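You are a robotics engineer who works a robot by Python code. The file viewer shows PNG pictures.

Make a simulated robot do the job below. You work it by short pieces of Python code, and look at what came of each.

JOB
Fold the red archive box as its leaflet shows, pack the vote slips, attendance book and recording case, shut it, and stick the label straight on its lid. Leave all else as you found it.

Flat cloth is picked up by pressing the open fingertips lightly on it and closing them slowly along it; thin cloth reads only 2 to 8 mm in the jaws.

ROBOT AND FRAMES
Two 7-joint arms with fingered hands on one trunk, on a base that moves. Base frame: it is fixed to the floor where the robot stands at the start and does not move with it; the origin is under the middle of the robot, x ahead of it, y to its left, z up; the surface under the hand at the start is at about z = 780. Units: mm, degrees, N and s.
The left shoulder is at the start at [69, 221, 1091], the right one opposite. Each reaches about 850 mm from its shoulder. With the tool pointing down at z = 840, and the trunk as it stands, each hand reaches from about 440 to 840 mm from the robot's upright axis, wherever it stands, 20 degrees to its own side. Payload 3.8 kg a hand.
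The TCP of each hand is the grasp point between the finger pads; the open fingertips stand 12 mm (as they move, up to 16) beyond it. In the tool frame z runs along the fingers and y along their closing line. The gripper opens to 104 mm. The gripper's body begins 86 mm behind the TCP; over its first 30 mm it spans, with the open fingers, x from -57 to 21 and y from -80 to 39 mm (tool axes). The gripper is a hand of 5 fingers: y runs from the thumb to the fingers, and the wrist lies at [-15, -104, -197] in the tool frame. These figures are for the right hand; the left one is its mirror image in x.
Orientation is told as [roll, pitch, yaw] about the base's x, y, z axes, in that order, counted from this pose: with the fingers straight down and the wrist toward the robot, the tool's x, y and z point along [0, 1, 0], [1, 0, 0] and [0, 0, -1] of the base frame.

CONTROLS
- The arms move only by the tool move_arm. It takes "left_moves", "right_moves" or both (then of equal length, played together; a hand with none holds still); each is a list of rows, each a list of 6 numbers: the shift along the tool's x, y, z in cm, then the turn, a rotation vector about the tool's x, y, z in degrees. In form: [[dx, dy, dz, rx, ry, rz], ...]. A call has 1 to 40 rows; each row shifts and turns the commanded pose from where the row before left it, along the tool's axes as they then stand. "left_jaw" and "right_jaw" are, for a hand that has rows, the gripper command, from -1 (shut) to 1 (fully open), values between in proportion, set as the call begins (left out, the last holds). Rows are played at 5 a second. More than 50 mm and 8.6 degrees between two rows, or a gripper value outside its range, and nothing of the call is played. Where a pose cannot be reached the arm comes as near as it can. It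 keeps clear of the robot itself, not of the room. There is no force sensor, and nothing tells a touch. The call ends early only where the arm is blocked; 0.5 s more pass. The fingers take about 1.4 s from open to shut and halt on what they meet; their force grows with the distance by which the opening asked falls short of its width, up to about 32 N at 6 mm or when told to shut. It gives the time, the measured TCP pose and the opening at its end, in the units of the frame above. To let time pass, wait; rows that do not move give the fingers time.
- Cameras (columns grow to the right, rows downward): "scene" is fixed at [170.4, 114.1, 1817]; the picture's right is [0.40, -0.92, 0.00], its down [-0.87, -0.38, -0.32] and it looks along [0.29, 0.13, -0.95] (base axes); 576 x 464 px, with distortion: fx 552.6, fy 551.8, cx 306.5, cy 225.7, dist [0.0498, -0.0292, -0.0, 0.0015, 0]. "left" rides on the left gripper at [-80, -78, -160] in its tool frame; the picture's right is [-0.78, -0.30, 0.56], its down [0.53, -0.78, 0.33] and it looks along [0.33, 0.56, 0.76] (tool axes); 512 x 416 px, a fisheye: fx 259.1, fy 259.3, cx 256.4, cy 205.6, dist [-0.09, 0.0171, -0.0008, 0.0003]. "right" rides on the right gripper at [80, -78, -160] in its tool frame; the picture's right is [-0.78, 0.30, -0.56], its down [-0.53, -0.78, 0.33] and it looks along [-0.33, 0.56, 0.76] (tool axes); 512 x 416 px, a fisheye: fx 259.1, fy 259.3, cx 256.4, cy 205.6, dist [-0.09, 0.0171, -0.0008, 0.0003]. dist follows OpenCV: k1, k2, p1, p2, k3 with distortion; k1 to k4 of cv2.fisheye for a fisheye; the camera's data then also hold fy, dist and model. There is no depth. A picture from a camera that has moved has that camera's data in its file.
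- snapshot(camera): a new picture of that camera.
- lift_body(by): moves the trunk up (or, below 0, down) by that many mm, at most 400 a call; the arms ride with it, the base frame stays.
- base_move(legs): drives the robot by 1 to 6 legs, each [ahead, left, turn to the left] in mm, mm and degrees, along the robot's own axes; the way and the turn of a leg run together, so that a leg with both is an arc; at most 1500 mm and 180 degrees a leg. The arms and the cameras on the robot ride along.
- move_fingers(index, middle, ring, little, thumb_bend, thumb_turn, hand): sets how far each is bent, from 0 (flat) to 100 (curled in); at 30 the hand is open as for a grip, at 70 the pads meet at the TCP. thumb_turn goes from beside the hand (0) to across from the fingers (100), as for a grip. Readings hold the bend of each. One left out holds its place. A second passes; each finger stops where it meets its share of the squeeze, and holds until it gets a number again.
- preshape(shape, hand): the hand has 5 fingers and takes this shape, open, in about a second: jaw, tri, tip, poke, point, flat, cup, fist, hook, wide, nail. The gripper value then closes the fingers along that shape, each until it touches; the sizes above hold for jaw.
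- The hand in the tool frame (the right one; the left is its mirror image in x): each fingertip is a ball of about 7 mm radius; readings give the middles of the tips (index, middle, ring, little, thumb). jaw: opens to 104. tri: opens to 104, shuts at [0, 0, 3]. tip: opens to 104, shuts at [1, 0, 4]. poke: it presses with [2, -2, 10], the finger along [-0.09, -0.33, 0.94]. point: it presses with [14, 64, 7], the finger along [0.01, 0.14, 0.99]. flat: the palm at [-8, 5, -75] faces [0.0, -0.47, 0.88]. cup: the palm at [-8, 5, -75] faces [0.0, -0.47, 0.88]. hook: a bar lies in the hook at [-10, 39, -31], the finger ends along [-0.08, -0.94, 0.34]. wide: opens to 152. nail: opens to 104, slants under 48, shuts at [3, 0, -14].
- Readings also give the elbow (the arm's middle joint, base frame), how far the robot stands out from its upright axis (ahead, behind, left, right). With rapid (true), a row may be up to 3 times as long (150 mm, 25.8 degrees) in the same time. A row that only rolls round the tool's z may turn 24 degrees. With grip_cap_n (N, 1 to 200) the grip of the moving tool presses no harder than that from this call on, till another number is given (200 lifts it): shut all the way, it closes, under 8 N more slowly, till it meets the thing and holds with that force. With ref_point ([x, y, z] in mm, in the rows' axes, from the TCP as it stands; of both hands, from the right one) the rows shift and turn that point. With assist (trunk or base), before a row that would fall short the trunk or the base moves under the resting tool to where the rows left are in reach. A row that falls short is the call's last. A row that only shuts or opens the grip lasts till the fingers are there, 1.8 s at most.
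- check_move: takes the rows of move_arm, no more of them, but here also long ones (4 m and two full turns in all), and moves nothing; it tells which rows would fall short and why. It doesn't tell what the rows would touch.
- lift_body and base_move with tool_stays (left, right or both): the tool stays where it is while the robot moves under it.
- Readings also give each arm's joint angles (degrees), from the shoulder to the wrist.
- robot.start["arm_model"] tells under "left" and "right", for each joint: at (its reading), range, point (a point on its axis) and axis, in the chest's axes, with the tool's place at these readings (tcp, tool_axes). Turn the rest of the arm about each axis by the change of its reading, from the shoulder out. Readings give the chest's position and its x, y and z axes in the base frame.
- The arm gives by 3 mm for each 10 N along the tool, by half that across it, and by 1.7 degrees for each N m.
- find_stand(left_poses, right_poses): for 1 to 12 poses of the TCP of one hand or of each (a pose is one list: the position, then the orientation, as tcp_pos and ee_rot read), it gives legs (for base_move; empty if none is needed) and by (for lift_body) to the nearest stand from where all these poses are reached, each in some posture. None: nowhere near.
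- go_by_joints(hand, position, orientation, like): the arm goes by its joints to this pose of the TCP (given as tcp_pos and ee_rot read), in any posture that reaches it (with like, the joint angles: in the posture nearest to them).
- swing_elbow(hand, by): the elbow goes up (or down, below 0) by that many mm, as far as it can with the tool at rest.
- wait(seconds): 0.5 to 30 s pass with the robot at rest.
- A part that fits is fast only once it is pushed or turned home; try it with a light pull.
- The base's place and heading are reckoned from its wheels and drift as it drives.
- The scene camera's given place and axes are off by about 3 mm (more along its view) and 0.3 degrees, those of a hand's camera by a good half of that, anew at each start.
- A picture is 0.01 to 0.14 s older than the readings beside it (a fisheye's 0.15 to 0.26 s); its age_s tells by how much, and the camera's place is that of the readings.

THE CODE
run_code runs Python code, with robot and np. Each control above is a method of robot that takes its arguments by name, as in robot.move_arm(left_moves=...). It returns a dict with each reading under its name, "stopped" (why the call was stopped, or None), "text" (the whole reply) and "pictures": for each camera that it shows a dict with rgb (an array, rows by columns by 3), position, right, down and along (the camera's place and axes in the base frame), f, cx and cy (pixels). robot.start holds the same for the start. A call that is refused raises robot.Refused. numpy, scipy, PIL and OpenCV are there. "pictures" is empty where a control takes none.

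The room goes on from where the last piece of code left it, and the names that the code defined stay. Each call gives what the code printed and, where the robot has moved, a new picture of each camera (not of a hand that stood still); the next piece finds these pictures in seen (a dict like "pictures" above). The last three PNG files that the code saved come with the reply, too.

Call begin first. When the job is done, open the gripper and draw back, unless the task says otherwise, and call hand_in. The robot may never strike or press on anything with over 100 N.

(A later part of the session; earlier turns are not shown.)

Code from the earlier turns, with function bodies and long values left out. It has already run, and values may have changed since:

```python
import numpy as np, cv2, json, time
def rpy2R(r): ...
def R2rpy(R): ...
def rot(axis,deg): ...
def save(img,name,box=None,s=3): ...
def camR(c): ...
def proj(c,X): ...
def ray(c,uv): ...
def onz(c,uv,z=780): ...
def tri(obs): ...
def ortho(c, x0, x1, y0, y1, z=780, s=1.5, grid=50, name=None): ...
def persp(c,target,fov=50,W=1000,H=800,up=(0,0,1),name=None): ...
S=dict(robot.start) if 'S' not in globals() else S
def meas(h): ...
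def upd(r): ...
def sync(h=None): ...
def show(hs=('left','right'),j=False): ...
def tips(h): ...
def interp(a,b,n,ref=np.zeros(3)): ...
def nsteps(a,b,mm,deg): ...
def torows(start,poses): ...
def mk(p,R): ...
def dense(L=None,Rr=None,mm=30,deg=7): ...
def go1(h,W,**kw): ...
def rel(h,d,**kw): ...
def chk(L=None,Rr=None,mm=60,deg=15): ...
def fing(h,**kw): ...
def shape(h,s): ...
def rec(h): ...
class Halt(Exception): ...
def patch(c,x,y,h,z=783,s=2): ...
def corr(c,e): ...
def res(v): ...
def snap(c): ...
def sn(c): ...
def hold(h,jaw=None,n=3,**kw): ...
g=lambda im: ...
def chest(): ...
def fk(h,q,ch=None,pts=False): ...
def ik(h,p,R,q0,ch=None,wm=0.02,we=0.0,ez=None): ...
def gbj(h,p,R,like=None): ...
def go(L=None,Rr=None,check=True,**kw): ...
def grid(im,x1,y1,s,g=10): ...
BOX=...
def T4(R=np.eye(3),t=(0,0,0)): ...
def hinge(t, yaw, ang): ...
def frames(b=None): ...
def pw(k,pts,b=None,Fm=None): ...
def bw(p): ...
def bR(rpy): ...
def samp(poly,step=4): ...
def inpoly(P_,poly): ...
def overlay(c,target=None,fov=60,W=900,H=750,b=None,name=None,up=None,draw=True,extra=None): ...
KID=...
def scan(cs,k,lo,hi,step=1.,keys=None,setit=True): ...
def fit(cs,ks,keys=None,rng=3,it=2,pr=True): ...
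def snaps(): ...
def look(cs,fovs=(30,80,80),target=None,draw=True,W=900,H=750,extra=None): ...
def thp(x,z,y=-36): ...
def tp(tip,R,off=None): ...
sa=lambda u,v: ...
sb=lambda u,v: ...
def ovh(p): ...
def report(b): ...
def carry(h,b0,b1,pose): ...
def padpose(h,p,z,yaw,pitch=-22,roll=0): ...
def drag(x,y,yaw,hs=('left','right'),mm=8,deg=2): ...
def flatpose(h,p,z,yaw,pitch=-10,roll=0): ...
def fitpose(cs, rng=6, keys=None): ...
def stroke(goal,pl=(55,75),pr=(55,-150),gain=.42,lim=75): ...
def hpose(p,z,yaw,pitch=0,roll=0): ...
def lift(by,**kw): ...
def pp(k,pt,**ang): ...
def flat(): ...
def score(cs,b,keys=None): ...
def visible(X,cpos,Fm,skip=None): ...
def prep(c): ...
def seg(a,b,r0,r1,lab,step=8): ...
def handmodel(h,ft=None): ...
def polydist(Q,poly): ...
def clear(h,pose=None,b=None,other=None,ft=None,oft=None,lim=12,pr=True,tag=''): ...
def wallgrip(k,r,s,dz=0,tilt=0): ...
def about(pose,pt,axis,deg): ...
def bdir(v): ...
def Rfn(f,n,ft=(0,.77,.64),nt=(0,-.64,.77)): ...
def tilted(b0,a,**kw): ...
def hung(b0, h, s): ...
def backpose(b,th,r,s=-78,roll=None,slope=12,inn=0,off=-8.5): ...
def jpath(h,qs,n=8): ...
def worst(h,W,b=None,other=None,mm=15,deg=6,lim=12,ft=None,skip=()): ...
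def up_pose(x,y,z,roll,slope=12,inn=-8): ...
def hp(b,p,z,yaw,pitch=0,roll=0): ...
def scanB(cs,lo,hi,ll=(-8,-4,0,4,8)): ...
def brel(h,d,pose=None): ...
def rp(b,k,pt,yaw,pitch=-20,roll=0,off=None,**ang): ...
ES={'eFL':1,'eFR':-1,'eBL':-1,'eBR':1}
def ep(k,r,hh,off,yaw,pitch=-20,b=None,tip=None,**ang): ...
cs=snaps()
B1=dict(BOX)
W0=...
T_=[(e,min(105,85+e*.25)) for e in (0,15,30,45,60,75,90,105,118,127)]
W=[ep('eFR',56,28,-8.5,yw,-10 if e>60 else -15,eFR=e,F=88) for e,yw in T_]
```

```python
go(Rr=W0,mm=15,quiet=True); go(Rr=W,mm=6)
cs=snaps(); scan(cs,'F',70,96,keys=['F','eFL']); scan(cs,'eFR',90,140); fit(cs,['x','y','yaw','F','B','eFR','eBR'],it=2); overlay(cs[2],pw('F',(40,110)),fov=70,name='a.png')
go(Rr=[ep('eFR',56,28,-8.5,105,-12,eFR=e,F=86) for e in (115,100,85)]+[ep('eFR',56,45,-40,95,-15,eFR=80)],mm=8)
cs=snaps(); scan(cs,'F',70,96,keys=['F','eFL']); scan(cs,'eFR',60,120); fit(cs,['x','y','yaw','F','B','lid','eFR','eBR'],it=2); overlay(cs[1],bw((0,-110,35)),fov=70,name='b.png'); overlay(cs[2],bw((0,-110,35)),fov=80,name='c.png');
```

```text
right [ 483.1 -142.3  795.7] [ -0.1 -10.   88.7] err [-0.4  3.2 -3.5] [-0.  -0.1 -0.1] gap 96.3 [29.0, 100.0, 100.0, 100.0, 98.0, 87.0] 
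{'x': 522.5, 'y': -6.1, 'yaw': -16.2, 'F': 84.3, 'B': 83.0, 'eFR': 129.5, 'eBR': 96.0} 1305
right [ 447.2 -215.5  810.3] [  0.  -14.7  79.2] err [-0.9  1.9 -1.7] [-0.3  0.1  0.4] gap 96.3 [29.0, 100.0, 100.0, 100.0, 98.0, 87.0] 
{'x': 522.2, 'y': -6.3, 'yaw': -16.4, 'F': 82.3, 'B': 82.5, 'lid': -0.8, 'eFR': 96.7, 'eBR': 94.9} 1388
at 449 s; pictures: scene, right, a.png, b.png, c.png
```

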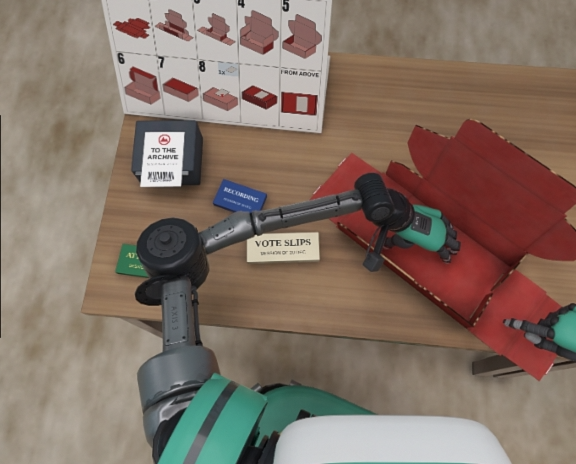

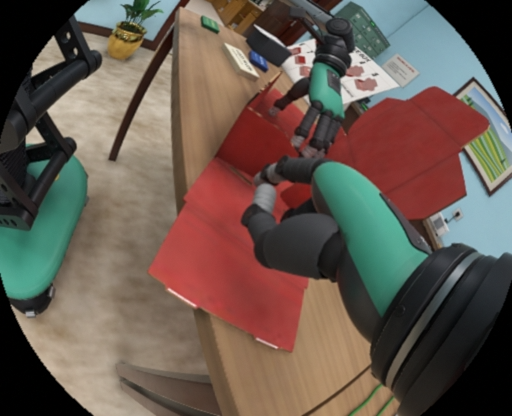

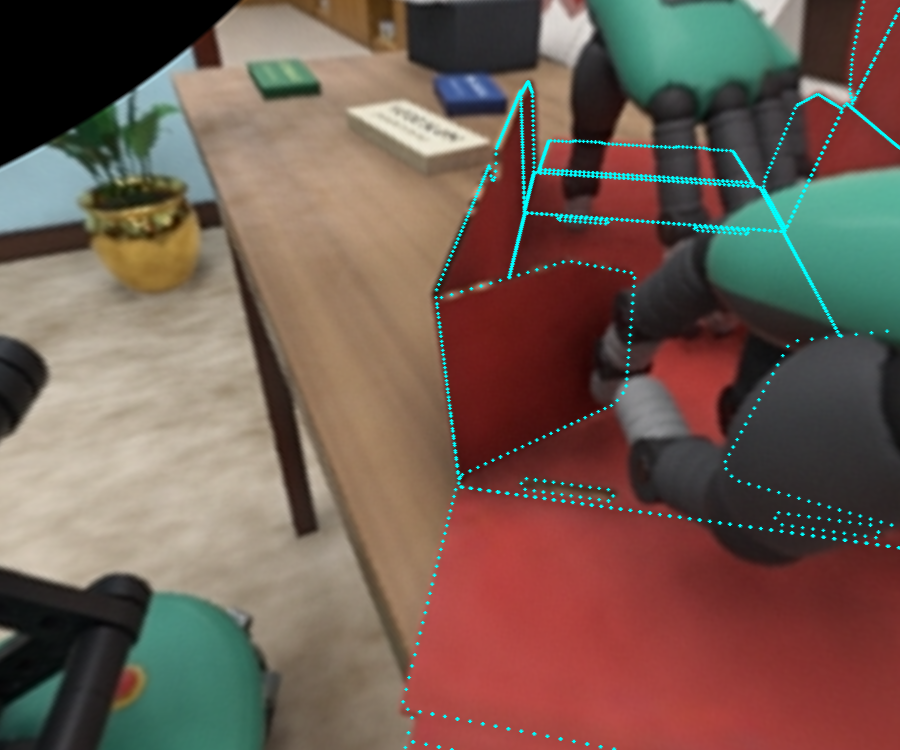

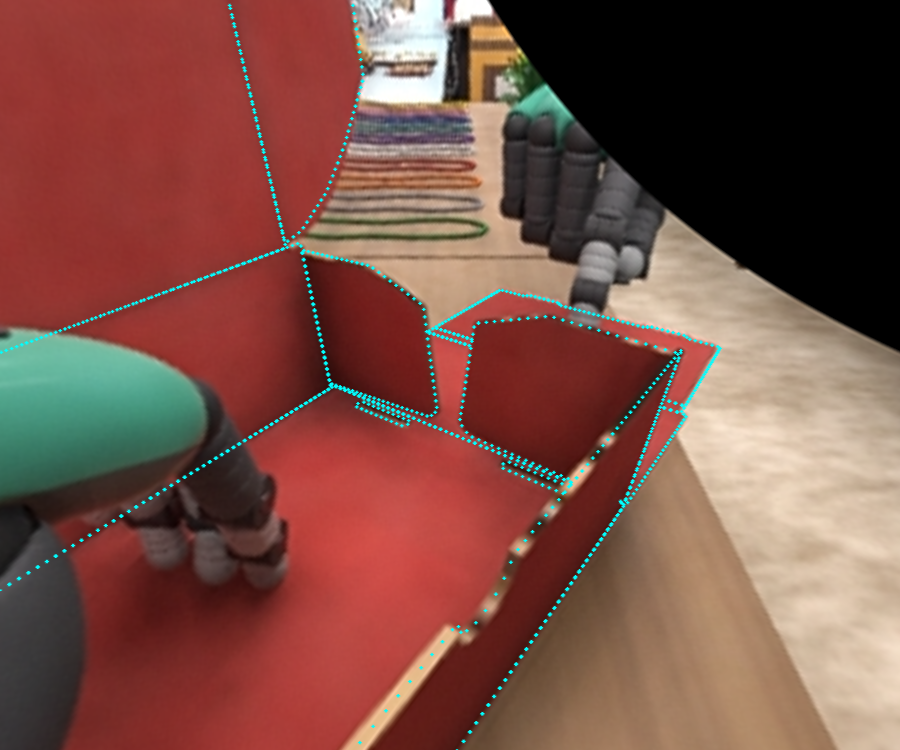

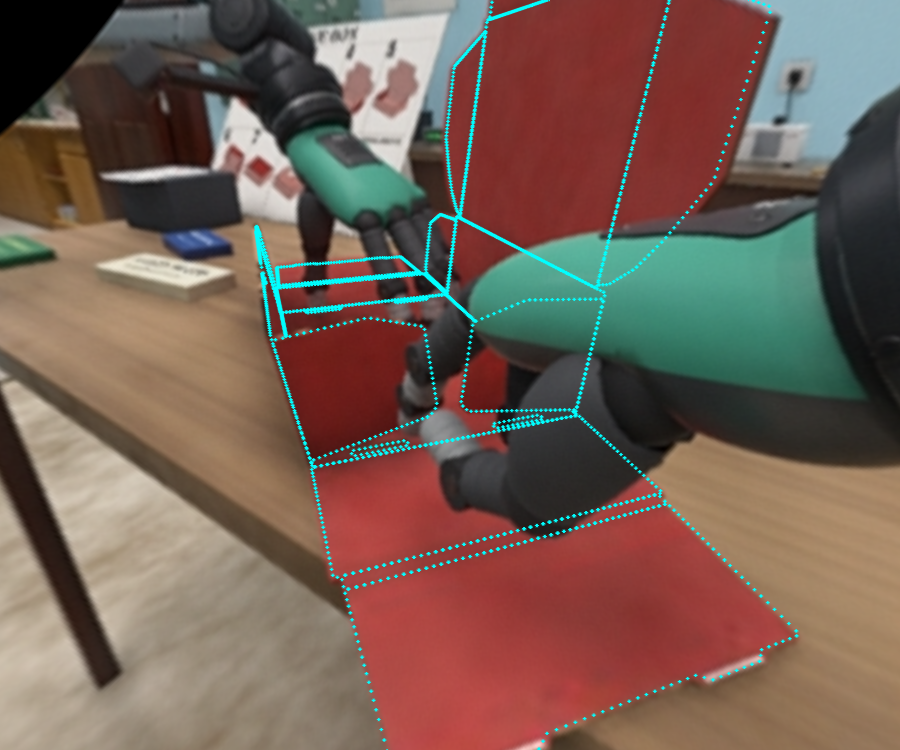

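```python
B1=dict(BOX)
go(L=[brel('left',[0,0,30]),brel('left',[0,0,110]),hp(B1,(-60,200),930,-60,-15)],Rr=[brel('right',[0,-20,40]),brel('right',[0,-20,90]),hp(B1,(-20,-170),920,70)],mm=20,quiet=True)
shape('right','jaw'); shape('left','point'); upd(robot.wait(seconds=1)); hold('right',1)
IL=np.array(S['left_fingertips'][0]); print(IL,S['right_fingertips'])
cs=snaps(); fit(cs,['x','y','yaw','F','B','lid','eFR','eBR','eFL','eBL'],it=2); B1=dict(BOX)
W=[hp(B1,(-12,-20),900,68),hp(B1,(-12,-20),805,68)]; r=worst('right',W,lim=15)
T_=[(e,-max(55,72-(e-20)*.25) if e>20 else -72) for e in (0,15,30,45,60,75,90,105,118,126)]
Wl=[ep('eBL',58,32,-8.5,yw,-15,tip=IL,eBL=e,B=min(88,82+e/3)) for e,yw in T_]
W0=[rp(B1,'floor',(20,215,90),-60,-15,off=IL),rp(B1,'floor',(105,215,55),-72,-15,off=IL),ep('eBL',60,34,-20,-72,-15,tip=IL)]
worst('left',W0,lim=25)
for p,(e,yw) in zip(Wl,T_): clear('left',p,{**B1,'eBL':e,'B':min(88,82+e/3)},other=hp(B1,(-12,-20),792,68),lim=15)
chk(L=W0+Wl);
```

```text
[-14.7  62.7  -0.1] [[6.2, 58.1, 3.1], [-10.7, 59.6, 4.1], [-26.9, 58.7, 1.3], [-42.9, 56.8, -18.7], [0.6, -59.1, 2.3]]
{'x': 523.6, 'y': -5.5, 'yaw': -16.3, 'F': 81.9, 'B': 83.7, 'lid': -1.2, 'eFR': 92.2, 'eBR': 92.8, 'eFL': 0.5, 'eBL': 0.9} 1562
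right 18 steps; nearest: {'floor': (12, 'middletip', 17), 'table': (14, 'middletip', 17)}
left 20 steps; nearest: {'eBL': (8, 'index', 19), 'leaflet': (-19, 'wrist', 15)}
 l eBL:index -5,indextip 0,thumbtip 15 | leaflet:wrist 3
 l eBL:index -1,indextip 0
 l eBL:indextip 0,index 1
 l eBL:indextip 0,index 2
 l eBL:indextip 0,index 2
 l eBL:indextip 0,index 3
 l eBL:indextip 0,index 3
 l eBL:indextip 0,index 4
 l eBL:indextip 0,index 4
 l eBL:indextip 0,index 3
16 left hand would fall short: row 5, 6, 7 (row 5: the arm is stretched; short by 43.0 mm and 5.0 degrees; another posture of the arm reaches the last pose; with assist the robot looks for a place from which the rows are in reach)
left fingertips at the last pose, as now bent (base frame): [[574.0, 72.0, 815.0], [570.0, 157.0, 852.0], [583.0, 167.0, 857.0], [595.0, 170.0, 861.0], [559.0, 107.0, 832.0]]
at 458 s; pictures: scene, right, left
```

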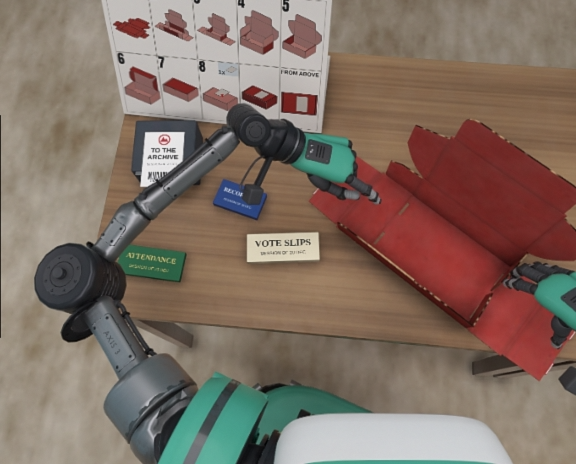

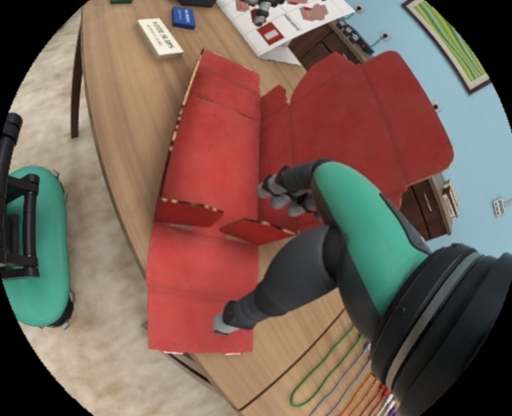

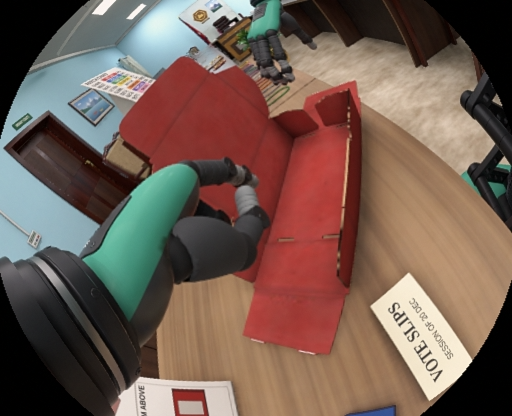

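```python
HR=hp(B1,(-12,-20),792,68)
T_=[(e,-48-e*.08) for e in (0,15,30,45,60,75,90,105,118,127)]
Wl=[ep('eBL',60 if e<40 else 57,34 if e<40 else 30,-8.5-max(0,(30-e)/8),yw,0 if e<50 else -8,tip=IL,eBL=e,B=min(88,83+e/3)) for e,yw in T_]
W0=[rp(B1,'floor',(20,212,110),-48,0,off=IL),rp(B1,'floor',(103,208,80),-48,0,off=IL),rp(B1,'floor',(106,198,50),-48,0,off=IL),ep('eBL',62,36,-24,-48,0,tip=IL)]
worst('left',W0,lim=30)
for p,(e,yw) in zip(Wl,T_): clear('left',p,{**B1,'eBL':e,'B':min(88,83+e/3)},other=HR,lim=15)
chk(L=W0+Wl);
```

```text
left 18 steps; nearest: {'eBL': (6, 'thumbtip', 17), 'wL': (29, 'palm', 17), 'table': (27, 'indextip', 17)}
 l eBL:index 0,indextip 4,thumbtip 9
 l eBL:index 1,indextip 2,thumbtip 10
 l eBL:index 0,indextip 0,thumbtip 13
 l eBL:index 0,indextip 0,thumbtip 12
 l eBL:indextip 0,index 1
 l eBL:indextip 0,index 2
 l eBL:indextip 0,index 2
 l eBL:indextip 0,index 2
 l eBL:indextip 0,index 2
 l eBL:indextip 0,index 2 | wL:palm 15
16 every row is in reach
left fingertips at the last pose, as now bent (base frame): [[575.0, 71.0, 813.0], [577.0, 152.0, 860.0], [591.0, 160.0, 865.0], [603.0, 162.0, 869.0], [563.0, 104.0, 835.0]]
at 458 s; pictures: scene
```

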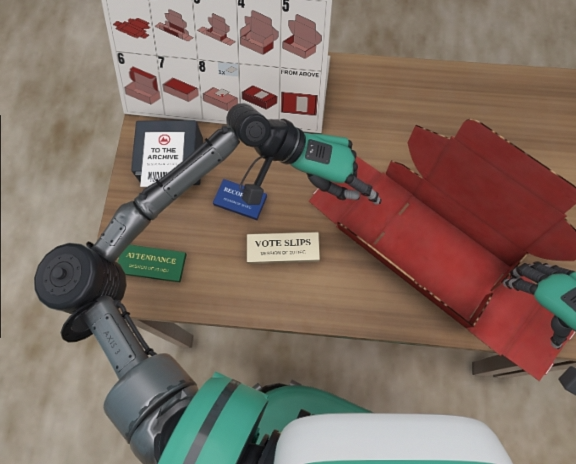

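```python
go(Rr=[hp(B1,(-12,-20),900,68),hp(B1,(-12,-20),805,68)],mm=15,quiet=True); go(Rr=[hp(B1,(-12,-20),786,68)],mm=5); print(tips('right')[:,2])
go(L=W0,mm=15,quiet=True); go(L=Wl,mm=6)
cs=snaps(); scanB(cs,76,96); scan(cs,'eBL',90,140); fit(cs,['x','y','yaw','F','B','lid','eBL'],it=2); overlay(cs[2],pw('B',(40,110)),fov=70,name='a.png')
go(L=[ep('eBL',57,30,-8.5,-56,-8,tip=IL,eBL=e) for e in (115,100,85)]+[ep('eBL',56,45,-40,-60,-10,tip=IL,eBL=80)],mm=8)
cs=snaps(); scanB(cs,76,96); scan(cs,'eBL',60,120); fit(cs,['x','y','yaw','F','B','lid','eBL'],it=2); overlay(cs[2],bw((0,110,35)),fov=70,name='b.png'); overlay(cs[1],bw((0,110,35)),fov=80,name='c.png');
```

```text
right [506.3 -18.5 791.7] [-0.5 -1.5 52. ] err [-0.1  2.8  5.7] [ 0.9 -1.3  0.3] gap 99.6 [31.0, 31.0, 30.0, 30.0, 29.0, 97.0] 
[790.1 790.6 792.2 812.3 789. ]
left [572.7 136.1 802.9] [  0.3  -8.1 -74.4] err [ 2.1  0.9 -0.7] [-0.  -0.3  0.1] gap 96.1 [29.0, 100.0, 100.0, 100.0, 98.0, 87.0] 
(np.float64(312.1217021745149), np.int64(84), 4)
{'x': 523.7, 'y': -5.8, 'yaw': -16.5, 'F': 82.0, 'B': 84.0, 'lid': 3.6, 'eBL': 126.2} 1496
left [601.9 205.4 819.6] [  0.5 -10.  -76.6] err [ 1.3 -1.3 -0.1] [ 0.1 -0.5 -0.2] gap 0.0 [29.0, 100.0, 100.0, 100.0, 98.0, 87.0] 
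(np.float64(352.5714924593566), np.int64(78), 4)
{'x': 523.7, 'y': -5.9, 'yaw': -16.5, 'F': 82.0, 'B': 78.1, 'lid': 4.1, 'eBL': 91.7} 1494
at 480 s; pictures: scene, right, left, a.png, b.png, c.png
```

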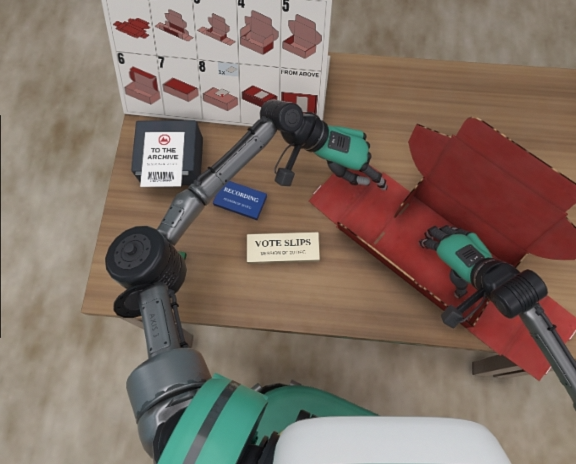

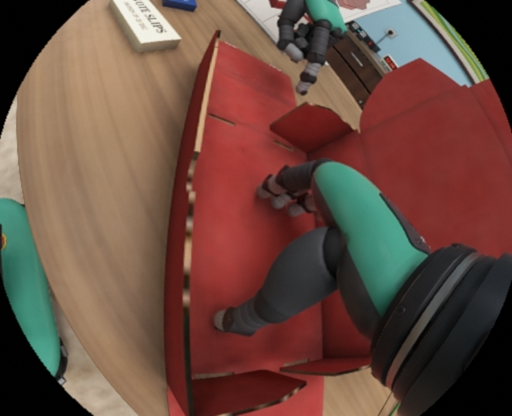

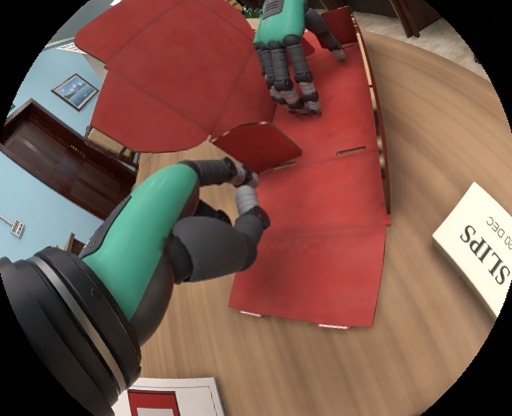

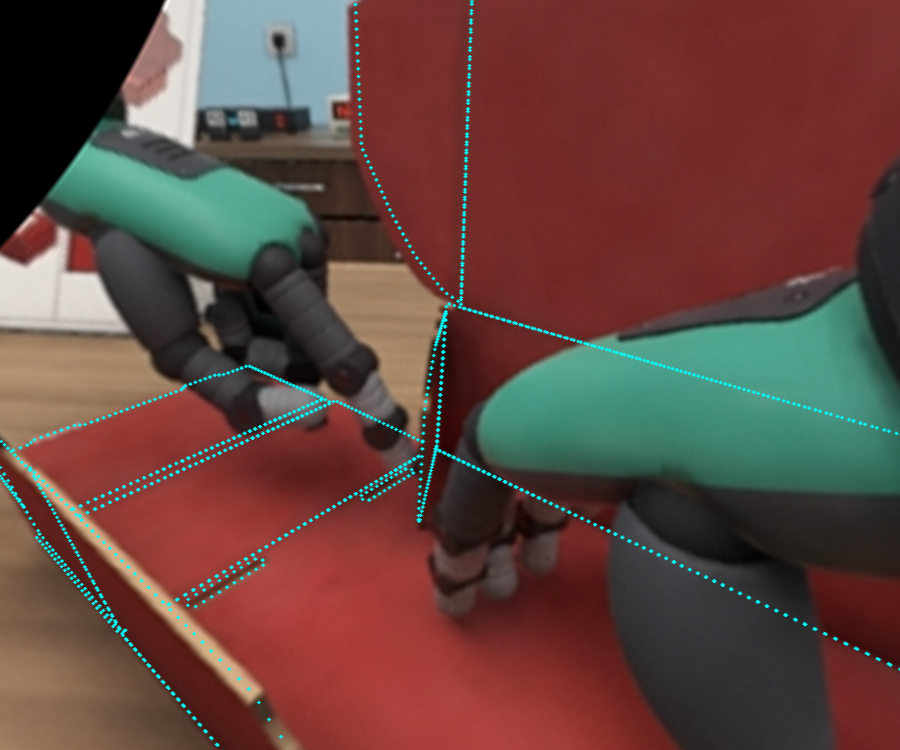

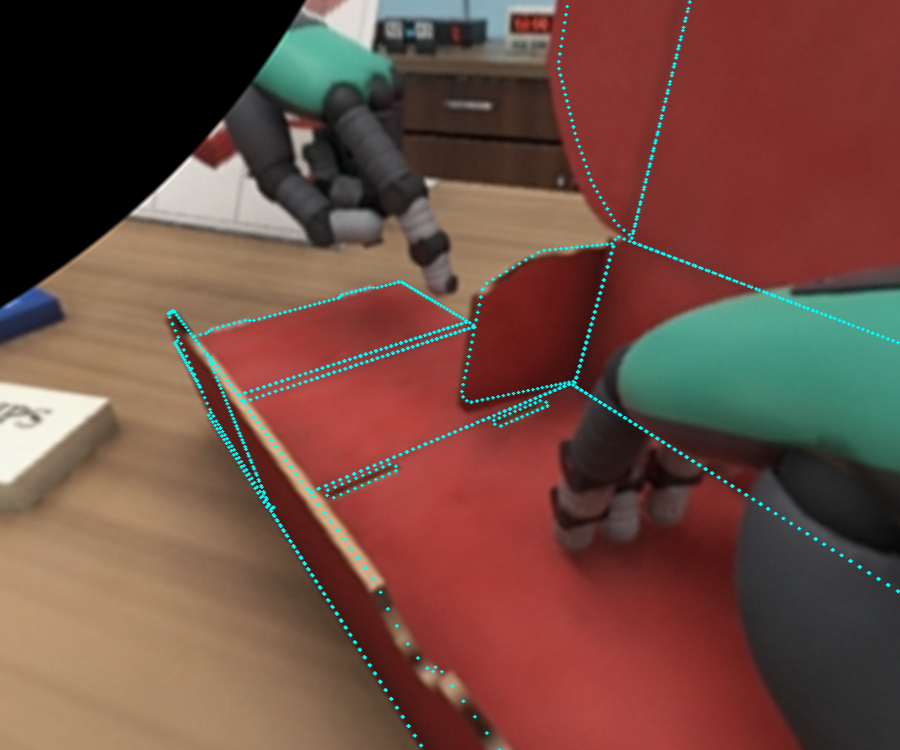

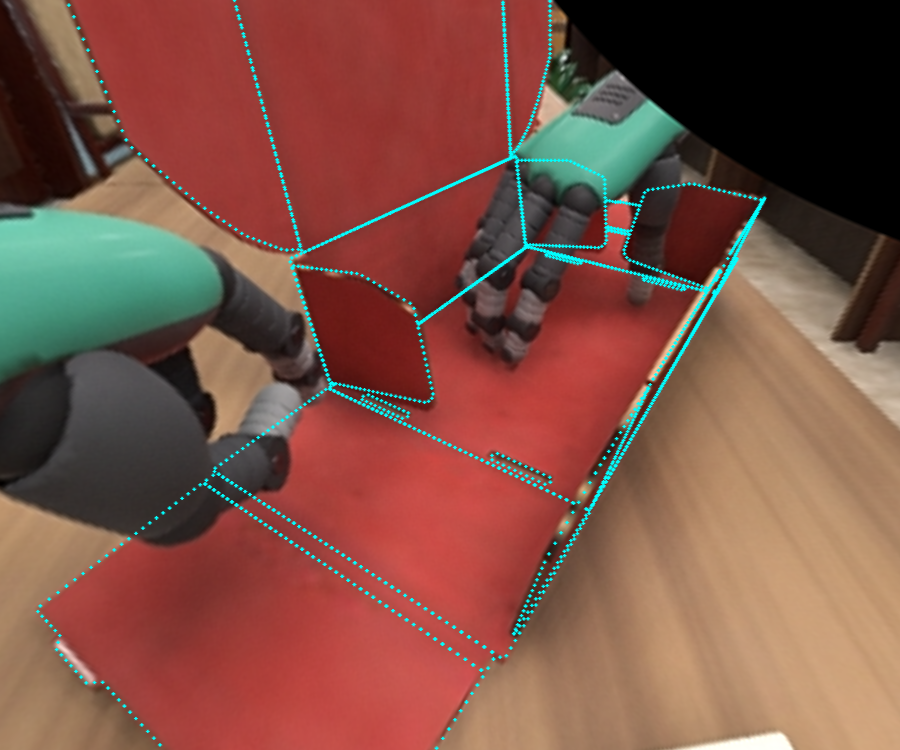

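```python
B1=dict(BOX)
W0=[rp(B1,'floor',(0,215,75),-60,-10,off=IL),rp(B1,'floor',(-60,222,85),-70,-5,off=IL),rp(B1,'floor',(-110,205,70),-75,-5,off=IL),ep('eFL',58,36,-22,-75,-5,tip=IL)]
worst('left',W0,lim=20)
T_=[(e,-min(92,75+e*.2)) for e in (0,15,30,45,60,75,90,105,118,125)]
Wl=[ep('eFL',57,30,-8.5-max(0,(30-e)/10),yw,-5,tip=IL,eFL=e,F=min(88,82+e/3)) for e,yw in T_]
for p,(e,yw) in zip(Wl,T_): clear('left',p,{**B1,'eFL':e,'F':min(88,82+e/3)},lim=14)
go(L=W0,mm=15,quiet=True); go(L=Wl,mm=6)
cs=snaps(); scan(cs,'F',70,96,keys=['F','eFR']); scan(cs,'eFL',90,140); fit(cs,['x','y','yaw','F','B','lid','eFL'],it=2)
go(L=[ep('eFL',57,30,-8.5,-90,-5,tip=IL,eFL=e) for e in (112,100,85)]+[ep('eFL',56,50,-45,-80,-8,tip=IL,eFL=80)],mm=8)
cs=snaps(); scan(cs,'F',70,96,keys=['F','eFR']); scan(cs,'eFL',60,120); fit(cs,['x','y','yaw','F','B','lid','eFL','eBL','eFR','eBR'],it=2); overlay(cs[2],bw((0,110,35)),fov=70,name='b.png'); overlay(cs[1],bw((0,110,35)),fov=80,name='c.png');
```

```text
left 17 steps; nearest: {'eFL': (9, 'index', 16)}
 l eFL:index -3,indextip 3
 l eFL:index 0,indextip 2
 l eFL:index -1,indextip 0
 l eFL:index -1,indextip 0
 l eFL:index 0,indextip 0
 l eFL:index 0,indextip 0
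 l eFL:indextip 0,index 1
 l eFL:indextip 0,index 1
 l eFL:indextip 0,index 2
 l eFL:indextip 0,index 2 | eBL:middle 13,ring 14
left [561.  141.6 807. ] [   0.4   -4.9 -108.4] err [2.  0.  0.1] [-0.  -0.4  0.2] gap 95.8 [29.0, 100.0, 100.0, 100.0, 98.0, 87.0] 
{'x': 522.5, 'y': -5.8, 'yaw': -16.4, 'F': 85.3, 'B': 77.9, 'lid': 4.9, 'eFL': 123.9} 1293
left [561.  225.8 828.6] [  0.3  -7.9 -96.7] err [ 1.5 -0.7  0.7] [ 0.1 -0.3 -0.1] gap 95.8 [29.0, 100.0, 100.0, 100.0, 98.0, 87.0] 
{'x': 523.6, 'y': -7.4, 'yaw': -16.3, 'F': 83.2, 'B': 79.0, 'lid': 4.5, 'eFL': 88.6, 'eBL': 91.8, 'eFR': 96.7, 'eBR': 94.3} 1431
at 498 s; pictures: scene, left, b.png, c.png
```

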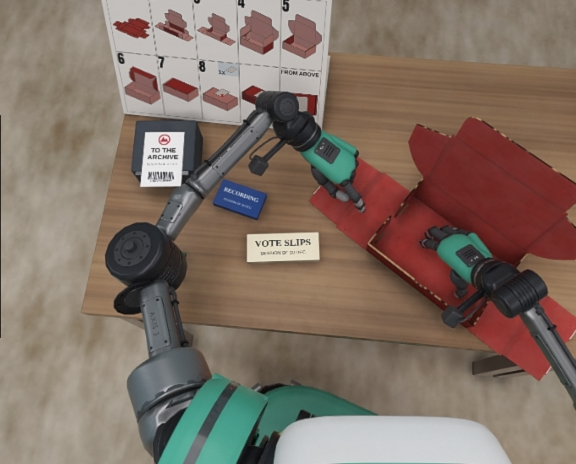

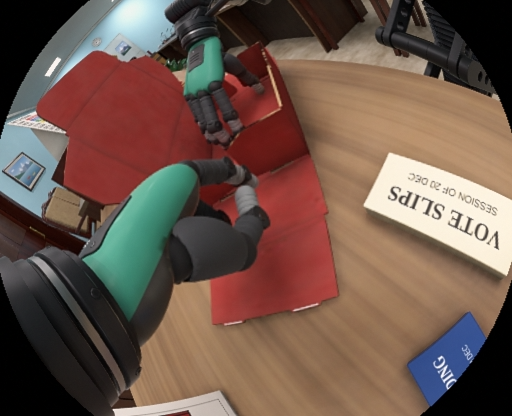

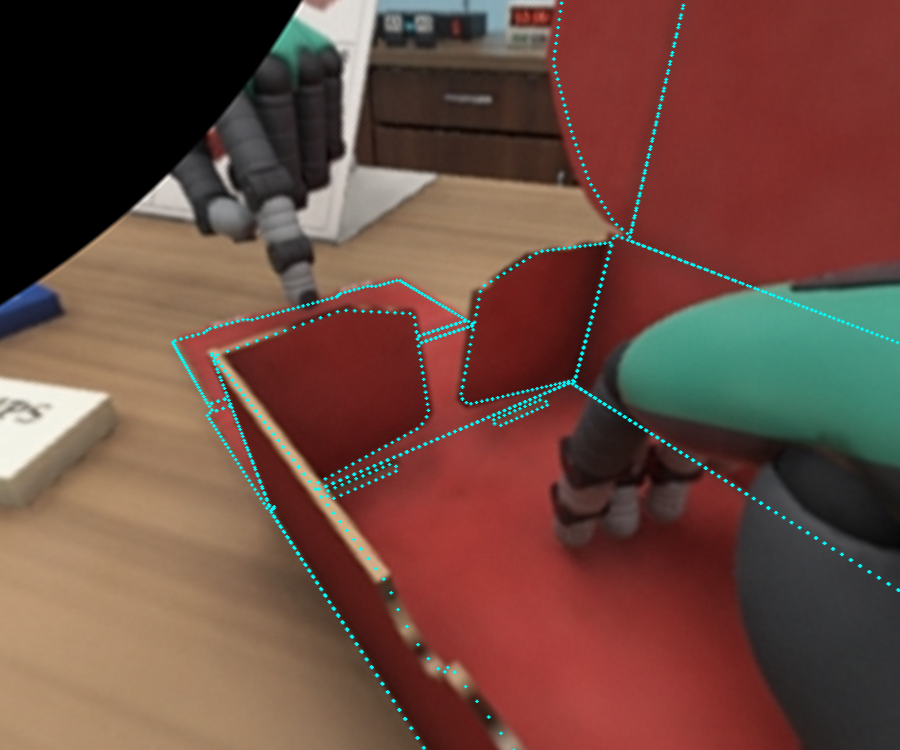

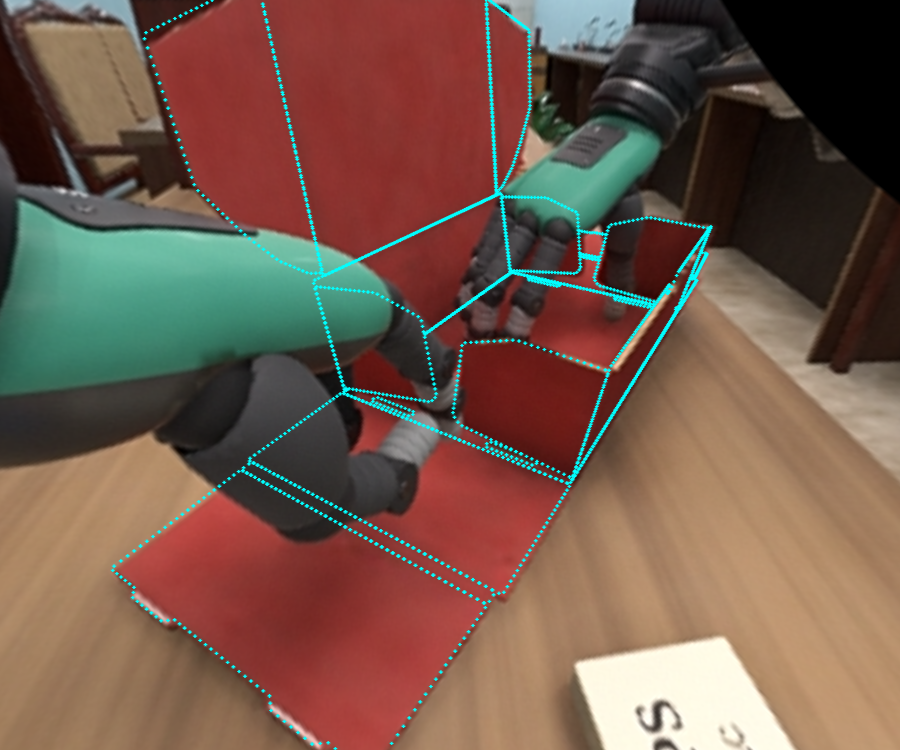

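```python
B1=dict(BOX)
def lp(x,y,z,yaw=-75,pitch=-45): return rp(B1,'floor',(x,y,z),yaw,pitch,off=IL)
W=[lp(0,175,105,-75,-30),lp(34,107,100),lp(34,107,84)]
worst('left',W,lim=15); clear('left',lp(34,107,71),{**B1,'B':91},lim=15)
go(L=W,mm=15,quiet=True); go(L=[lp(34,107,71)],mm=3); upd(robot.wait(seconds=4))
cs=snaps(); scanB(cs,76,96); fit(cs,['B','lid','eBL'],it=2)
go(L=[lp(34,107,95)],mm=4,quiet=True)
for t in (0.5,5):
    upd(robot.wait(seconds=t)); cs=snaps(); scanB(cs,76,96); fit(cs,['B','lid','eBL'],it=2)
go(L=[lp(-32,107,95),lp(-32,107,82)],mm=12,quiet=True); go(L=[lp(-32,107,71)],mm=3); upd(robot.wait(seconds=4))
cs=snaps(); scan(cs,'F',76,96); fit(cs,['F','eFL'],it=2)
go(L=[lp(-32,107,100),lp(-20,170,120,-70,-25)],mm=8,quiet=True)
for t in (0.5,5):
    upd(robot.wait(seconds=t)); cs=snaps(); scan(cs,'F',76,96); fit(cs,['F','eFL','B','lid'],it=2)
overlay(cs[2],bw((0,110,35)),fov=70,name='b.png');
```

```text
left 12 steps; nearest: {'eBL': (6, 'indextip', 11)}
 l eBL:indextip 0,index 5 | leaflet:wrist 13
left [602.3 127.6 807.4] [  0.2 -44.8 -91.8] err [ 0.3 -2.   0.1] [ 0.2 -0.1 -0.3] gap 95.8 [29.0, 100.0, 100.0, 100.0, 98.0, 87.0] 
(np.float64(383.5640249541324), np.int64(84), -4)
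{'B': 82.4, 'lid': -1.1, 'eBL': 85.0} 1435
(np.float64(438.2894448298276), np.int64(82), 0)
{'B': 81.5, 'lid': -0.1, 'eBL': 87.4} 1451
(np.float64(406.06987310281573), np.int64(82), 0)
{'B': 81.5, 'lid': -0.1, 'eBL': 87.4} 1289
left [541.6 148.1 807.3] [  0.2 -44.8 -91.8] err [ 2.9 -0.1  0. ] [ 0.2 -0.1 -0.3] gap 95.8 [29.0, 100.0, 100.0, 100.0, 98.0, 87.0] 
{'F': 82.0, 'eFL': 84.6} 1291
{'F': 83.5, 'eFL': 83.5, 'B': 80.5, 'lid': 1.1} 1471
{'F': 82.8, 'eFL': 83.5, 'B': 79.8, 'lid': 2.0} 1442
at 541 s; pictures: scene, left, b.png
```

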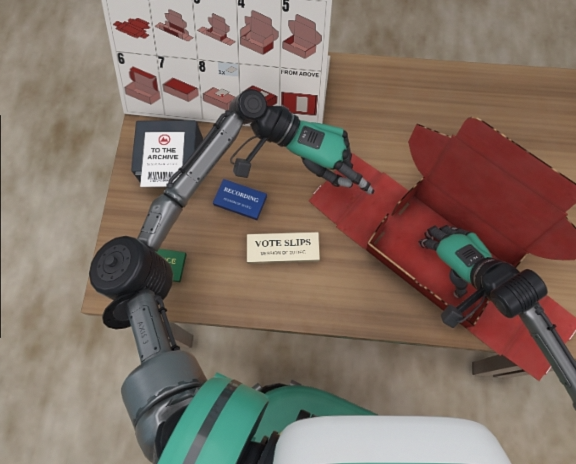

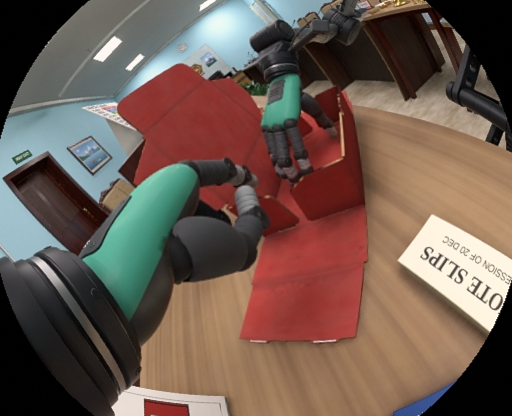

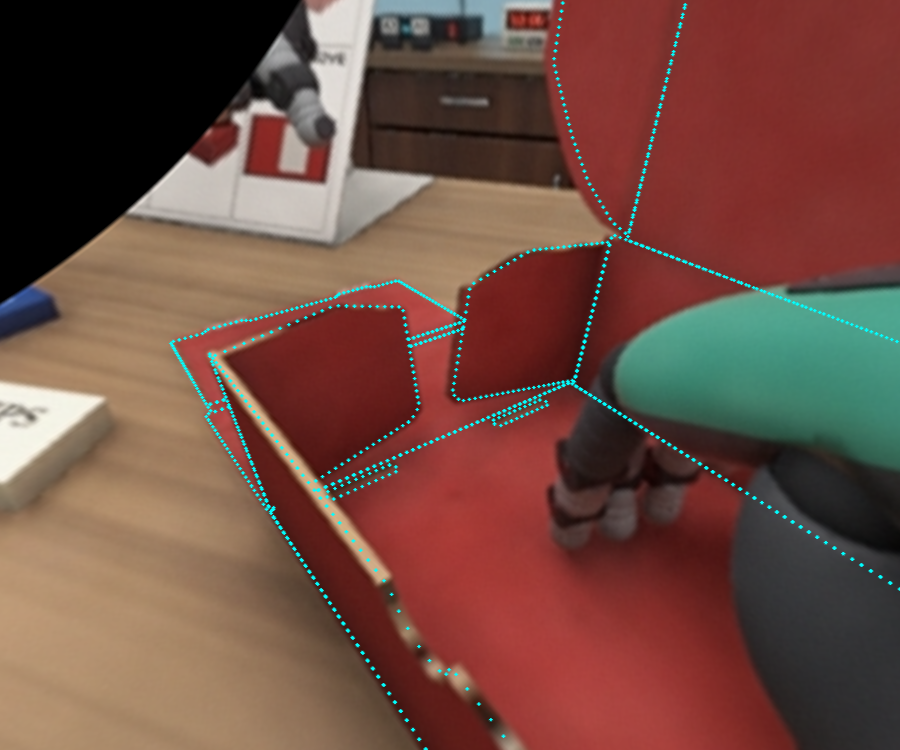

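```python
B1=dict(BOX)
def tk(r,off,**ang): return rp(B1,'tuck',(r,55,off),-15,-25,off=IL,**ang)
W=[lp(-40,190,230,-45,-25),lp(20,120,330,-20,-25),tk(100,-25),tk(56,-20)]
worst('left',W,lim=20)
Wl=[tk(56,-8.5,B=a,lid=2) for a in (80,86,92,94)]
clear('left',Wl[-1],{**B1,'B':94},lim=20)
go(L=W,mm=25,quiet=True); go(L=Wl,mm=6)
cs=snaps(); scanB(cs,80,98); fit(cs,['B','lid','eBL','eBR'],it=2)
go(L=[tk(56,-8.5,B=86,lid=2),tk(58,-25,B=82,lid=2),tk(110,-25,B=82,lid=2)],mm=8,quiet=True)
for t in (0.5,4):
    upd(robot.wait(seconds=t)); cs=snaps(); scanB(cs,76,96); fit(cs,['B','lid','eBL','eBR'],it=2)
overlay(cs[2],bw((0,110,35)),fov=70,name='b.png');
```

```text
left 31 steps; nearest: {'tuck': (-1, 'index', 30)}
 l tuck:index -5,indextip 0
left [ 554.6   71.1 1030.2] [  0.1 -25.1 -31.5] err [ 1.2 -0.2 -0.3] [ 0.  -0.1 -0.1] gap 0.0 [29.0, 100.0, 100.0, 100.0, 98.0, 87.0] 
(np.float64(416.1276703785262), np.int64(94), 4)
{'B': 94.4, 'lid': 4.1, 'eBL': 86.3, 'eBR': 95.4} 1407
(np.float64(478.67657557640587), np.int64(82), 4)
{'B': 82.6, 'lid': 2.7, 'eBL': 85.8, 'eBR': 95.2} 1299
(np.float64(483.75512544917945), np.int64(82), 4)
{'B': 82.8, 'lid': 2.4, 'eBL': 84.2, 'eBR': 95.6} 1315
at 563 s; pictures: scene, left, b.png
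```

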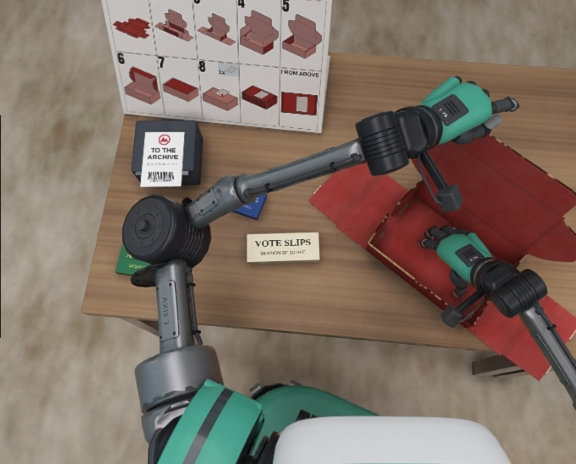

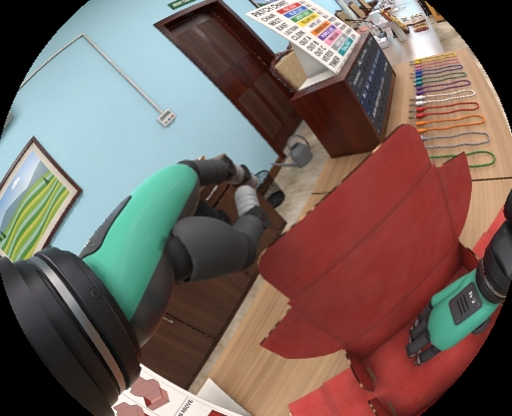

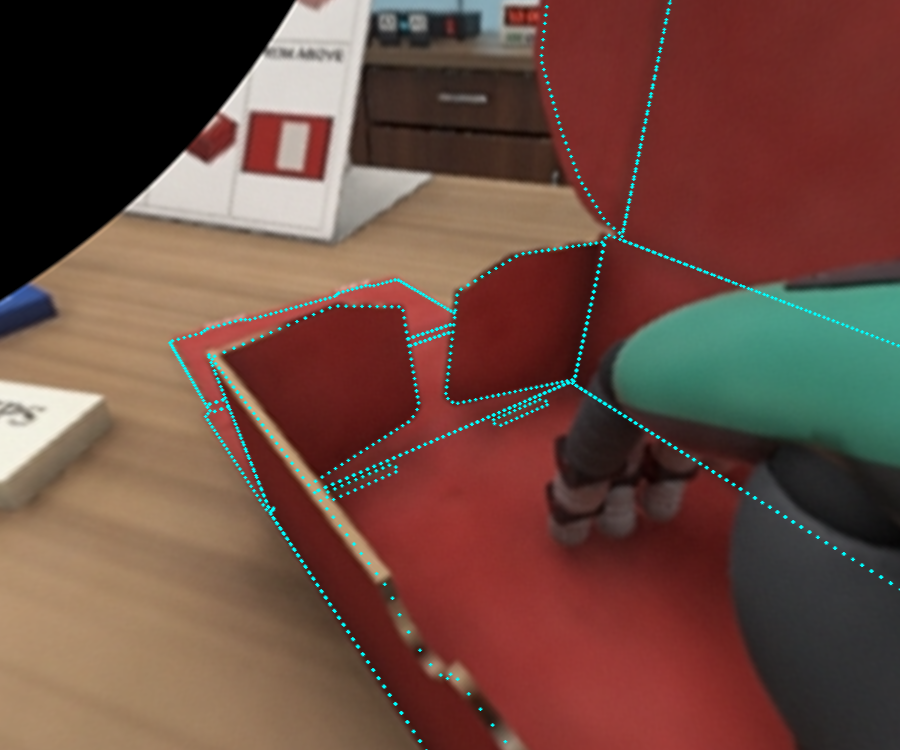

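```python
B1=dict(BOX)
go(L=[lp(0,150,350,-30,-25),lp(-60,190,230,-60,-15)],mm=30,quiet=True)
go(Rr=[brel('right',[0,0,30]),brel('right',[0,0,105]),hp(B1,(-15,-135),900,88)],mm=20,quiet=True)
shape('left','jaw'); hold('left',0.05); hold('right',0.3); upd(robot.wait(seconds=.5)); print(S['left_fingertips'],S['right_fingertips'])
cs=snaps(); fit(cs,['x','y','yaw','F','B','lid','eFL','eBL','eFR','eBR'],it=2); B1=dict(BOX)
W=[hp(B1,(-12,42),900,-80),hp(B1,(-12,42),805,-80)]; worst('left',W,lim=15)
go(L=W,mm=20,quiet=True); go(L=[hp(B1,(-12,42),787,-80)],mm=5)
FR=np.array(S['right_fingertips'][1]); Rv=bR([0,0,90])
def fp(x,y,z,R=None): return tp(pw('floor',(x,y,z),B1),Rv if R is None else R,FR)
W=[fp(0,-85,110),fp(0,-88,42),fp(0,-102,42)]; worst('right',W,lim=15)
go(Rr=W,mm=12,quiet=True); go(Rr=[fp(0,-116,42)],mm=3)
cs=snaps(); fit(cs,['eFR','eBR'],rng=12)
go(Rr=[fp(0,-90,44),fp(0,-90,110),fp(-20,-190,130)],mm=12,quiet=True)
cs=snaps(); scan(cs,'eFR',70,100); scan(cs,'eBR',70,100); fit(cs,['x','y','yaw','F','B','lid','eFR','eBR'],it=2); overlay(cs[1],bw((0,-110,35)),fov=70,name='b.png');
```

```text
[[-6.5, 34.0, 4.1], [10.9, 33.7, 3.8], [26.8, 34.4, 0.6], [42.3, 37.2, -12.0], [0.5, -34.7, 3.1]] [[6.2, 40.5, 3.7], [-10.7, 40.9, 4.0], [-26.9, 41.3, 1.2], [-42.8, 42.7, -13.3], [-0.1, -42.1, 2.9]]
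{'x': 522.9, 'y': -7.4, 'yaw': -16.4, 'F': 85.4, 'B': 82.9, 'lid': 2.2, 'eFL': 84.7, 'eBL': 86.0, 'eFR': 95.0, 'eBR': 94.5} 1443
left 23 steps; nearest: {'floor': (12, 'indextip', 22), 'table': (14, 'indextip', 22)}
left [525.   34.7 794.4] [  0.3  -0.2 -96.5] err [ 1.8 -1.5  7.4] [-0.2 -0.3 -0.1] gap 54.1 [50.0, 50.0, 49.0, 49.0, 49.0, 100.0] 
right 7 steps; nearest: {'eFR': (-1, 'indextip', 6), 'eBR': (0, 'ringtip', 6)}
right [ 468.6 -152.7  824.2] [-0.2  0.2 73.8] err [ 0.2  2.3 -2.5] [-0.2 -0.1  0.2] gap 69.3 [44.0, 44.0, 44.0, 45.0, 44.0, 99.0] 
{'eFR': 85.1, 'eBR': 104.7} 1271
{'x': 521.0, 'y': -5.4, 'yaw': -16.3, 'F': 84.0, 'B': 82.1, 'lid': 2.6, 'eFR': 84.8, 'eBR': 83.1} 1385
at 590 s; pictures: scene, right, left, b.png
```

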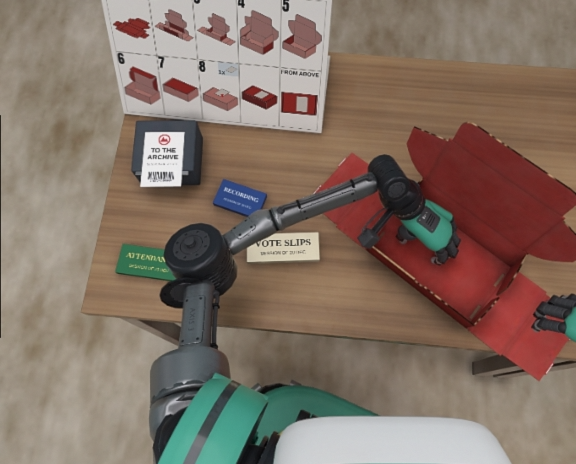

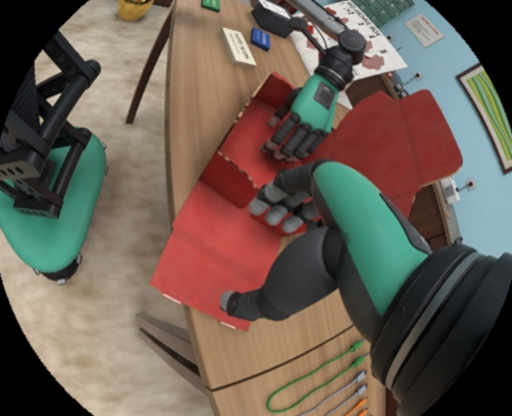

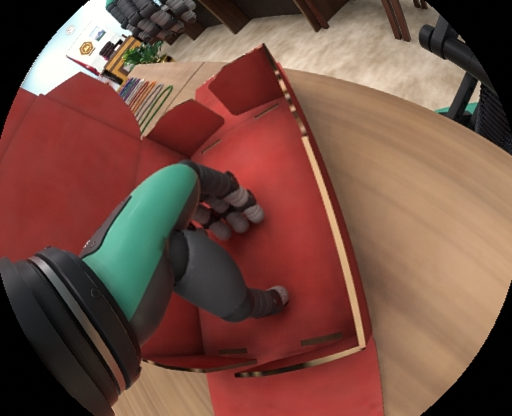

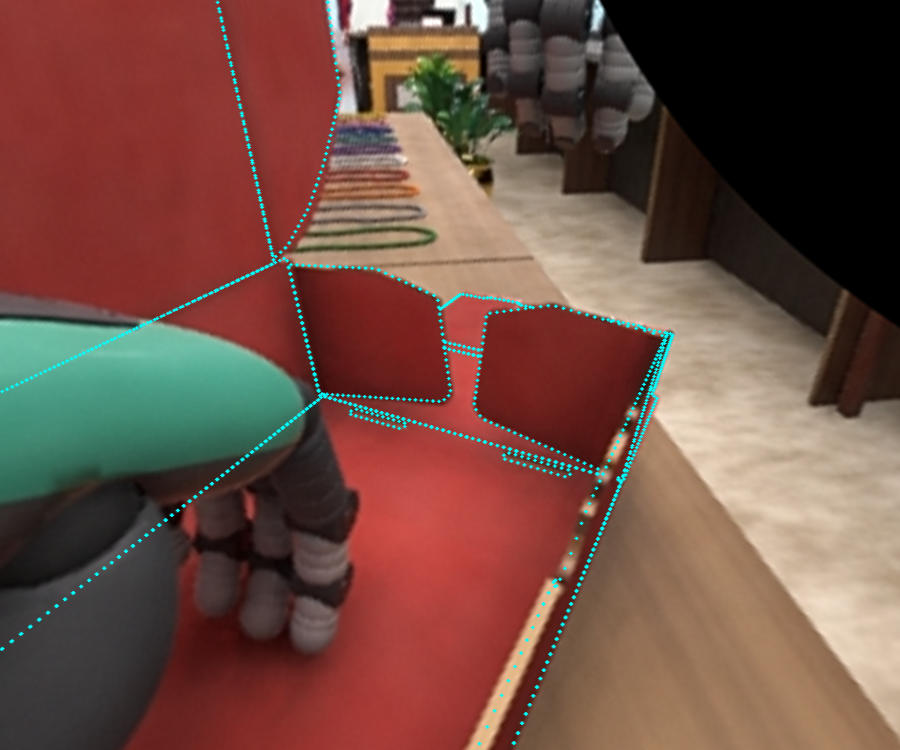

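```python
shape('right','nail'); hold('right',-0.25); fing('right',index=0); upd(robot.wait(seconds=.5)); TH=np.array(S['right_fingertips'][4]); print(TH)
B1=dict(BOX)
def sp(sd,r,xb,off,th,dl,yaw,pitch,tip,b=None,roll=0):
    # contact on the inner flap of side sd; xb = box x; th = side wall angle; dl = bend of each ridge crease
    ang={'S'+sd:th,'r'+sd:dl,'i'+sd:dl}
    return rp(b or B1,'i'+sd,(r,xb*(1 if sd=='R' else -1),off),yaw,pitch,roll,off=tip,**ang)
print(pw('iR',(57,-50)),ovh(pw('iR',(57,-50))))
W0=[sp('R',95,-52,60,0,0,90,-25,TH),sp('R',93,-52,-13,0,0,90,-25,TH),sp('R',57,-52,-12,0,0,90,-25,TH)]
worst('right',W0,lim=15)
T_=[(0,0,-52,-25),(8,3,-48,-22),(20,5,-38,-18),(35,7,-28,-14),(50,8,-20,-10),(65,9,-18,-6)]
W=[sp('R',55,xb,-8.5,th,dl,90,pt,TH) for th,dl,xb,pt in T_]
for p,(th,dl,xb,pt) in zip(W,T_): clear('right',p,{**B1,'SR':th,'rR':dl,'iR':dl},lim=12)
go(Rr=W0[:2],mm=15,quiet=True); go(Rr=W0[2:]+W,mm=7); show(['left'])
cs=snaps()
def scanS(cs,sd,ths,dls):
    r=max((score(cs,{**BOX,'S'+sd:a,'r'+sd:d,'i'+sd:d},KID['S'+sd]),a,d) for a in ths for d in dls); BOX.update({'S'+sd:float(r[1]),'r'+sd:float(r[2]),'i'+sd:float(r[2])}); print(r)
scanS(cs,'R',range(40,90,3),range(0,26,3)); fit(cs,['x','y','yaw','SR','rR','iR'],it=2)
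overlay(cs[1],bw((0,-130,60)),fov=70,name='a.png');overlay(cs[2],bw((0,-130,60)),fov=90,name='b.png');
```

```text
[  0.8 -27.8 -14.8]
[ 401.4 -236.6  780.7] 23.906135244771004
right 14 steps; nearest: {'iR': (3, 'thumbtip', 13), 'table': (11, 'middle', 13)}
 r iR:thumbtip -1,thumb 5,middle 12
 r iR:thumbtip 0,thumb 7
 r iR:thumbtip 0,thumb 9
 r iR:thumbtip 0
 r iR:thumbtip 0,ring 12
 r iR:thumbtip 0,ring 9
right [ 467.2 -129.4  893.4] [-0.2 -6.2 73.9] err [ 1.   2.3 -2.8] [ 0.1 -0.2  0.2] gap 109.5 [1.0, 93.0, 95.0, 96.0, 43.0, 100.0] 
left [524.1  32.3 793.8] [  0.4  -0.3 -96.6] err [ 0.9 -3.9  6.8] [-0.3 -0.4 -0.2] gap 55.5 [48.0, 49.0, 49.0, 49.0, 49.0, 100.0] 
(np.float64(244.2204400517019), 88, 0)
{'x': 522.9, 'y': -5.7, 'yaw': -16.2, 'SR': 91.2, 'rR': 4.8, 'iR': 3.1} 1373
at 604 s; pictures: scene, right, a.png, b.png
```

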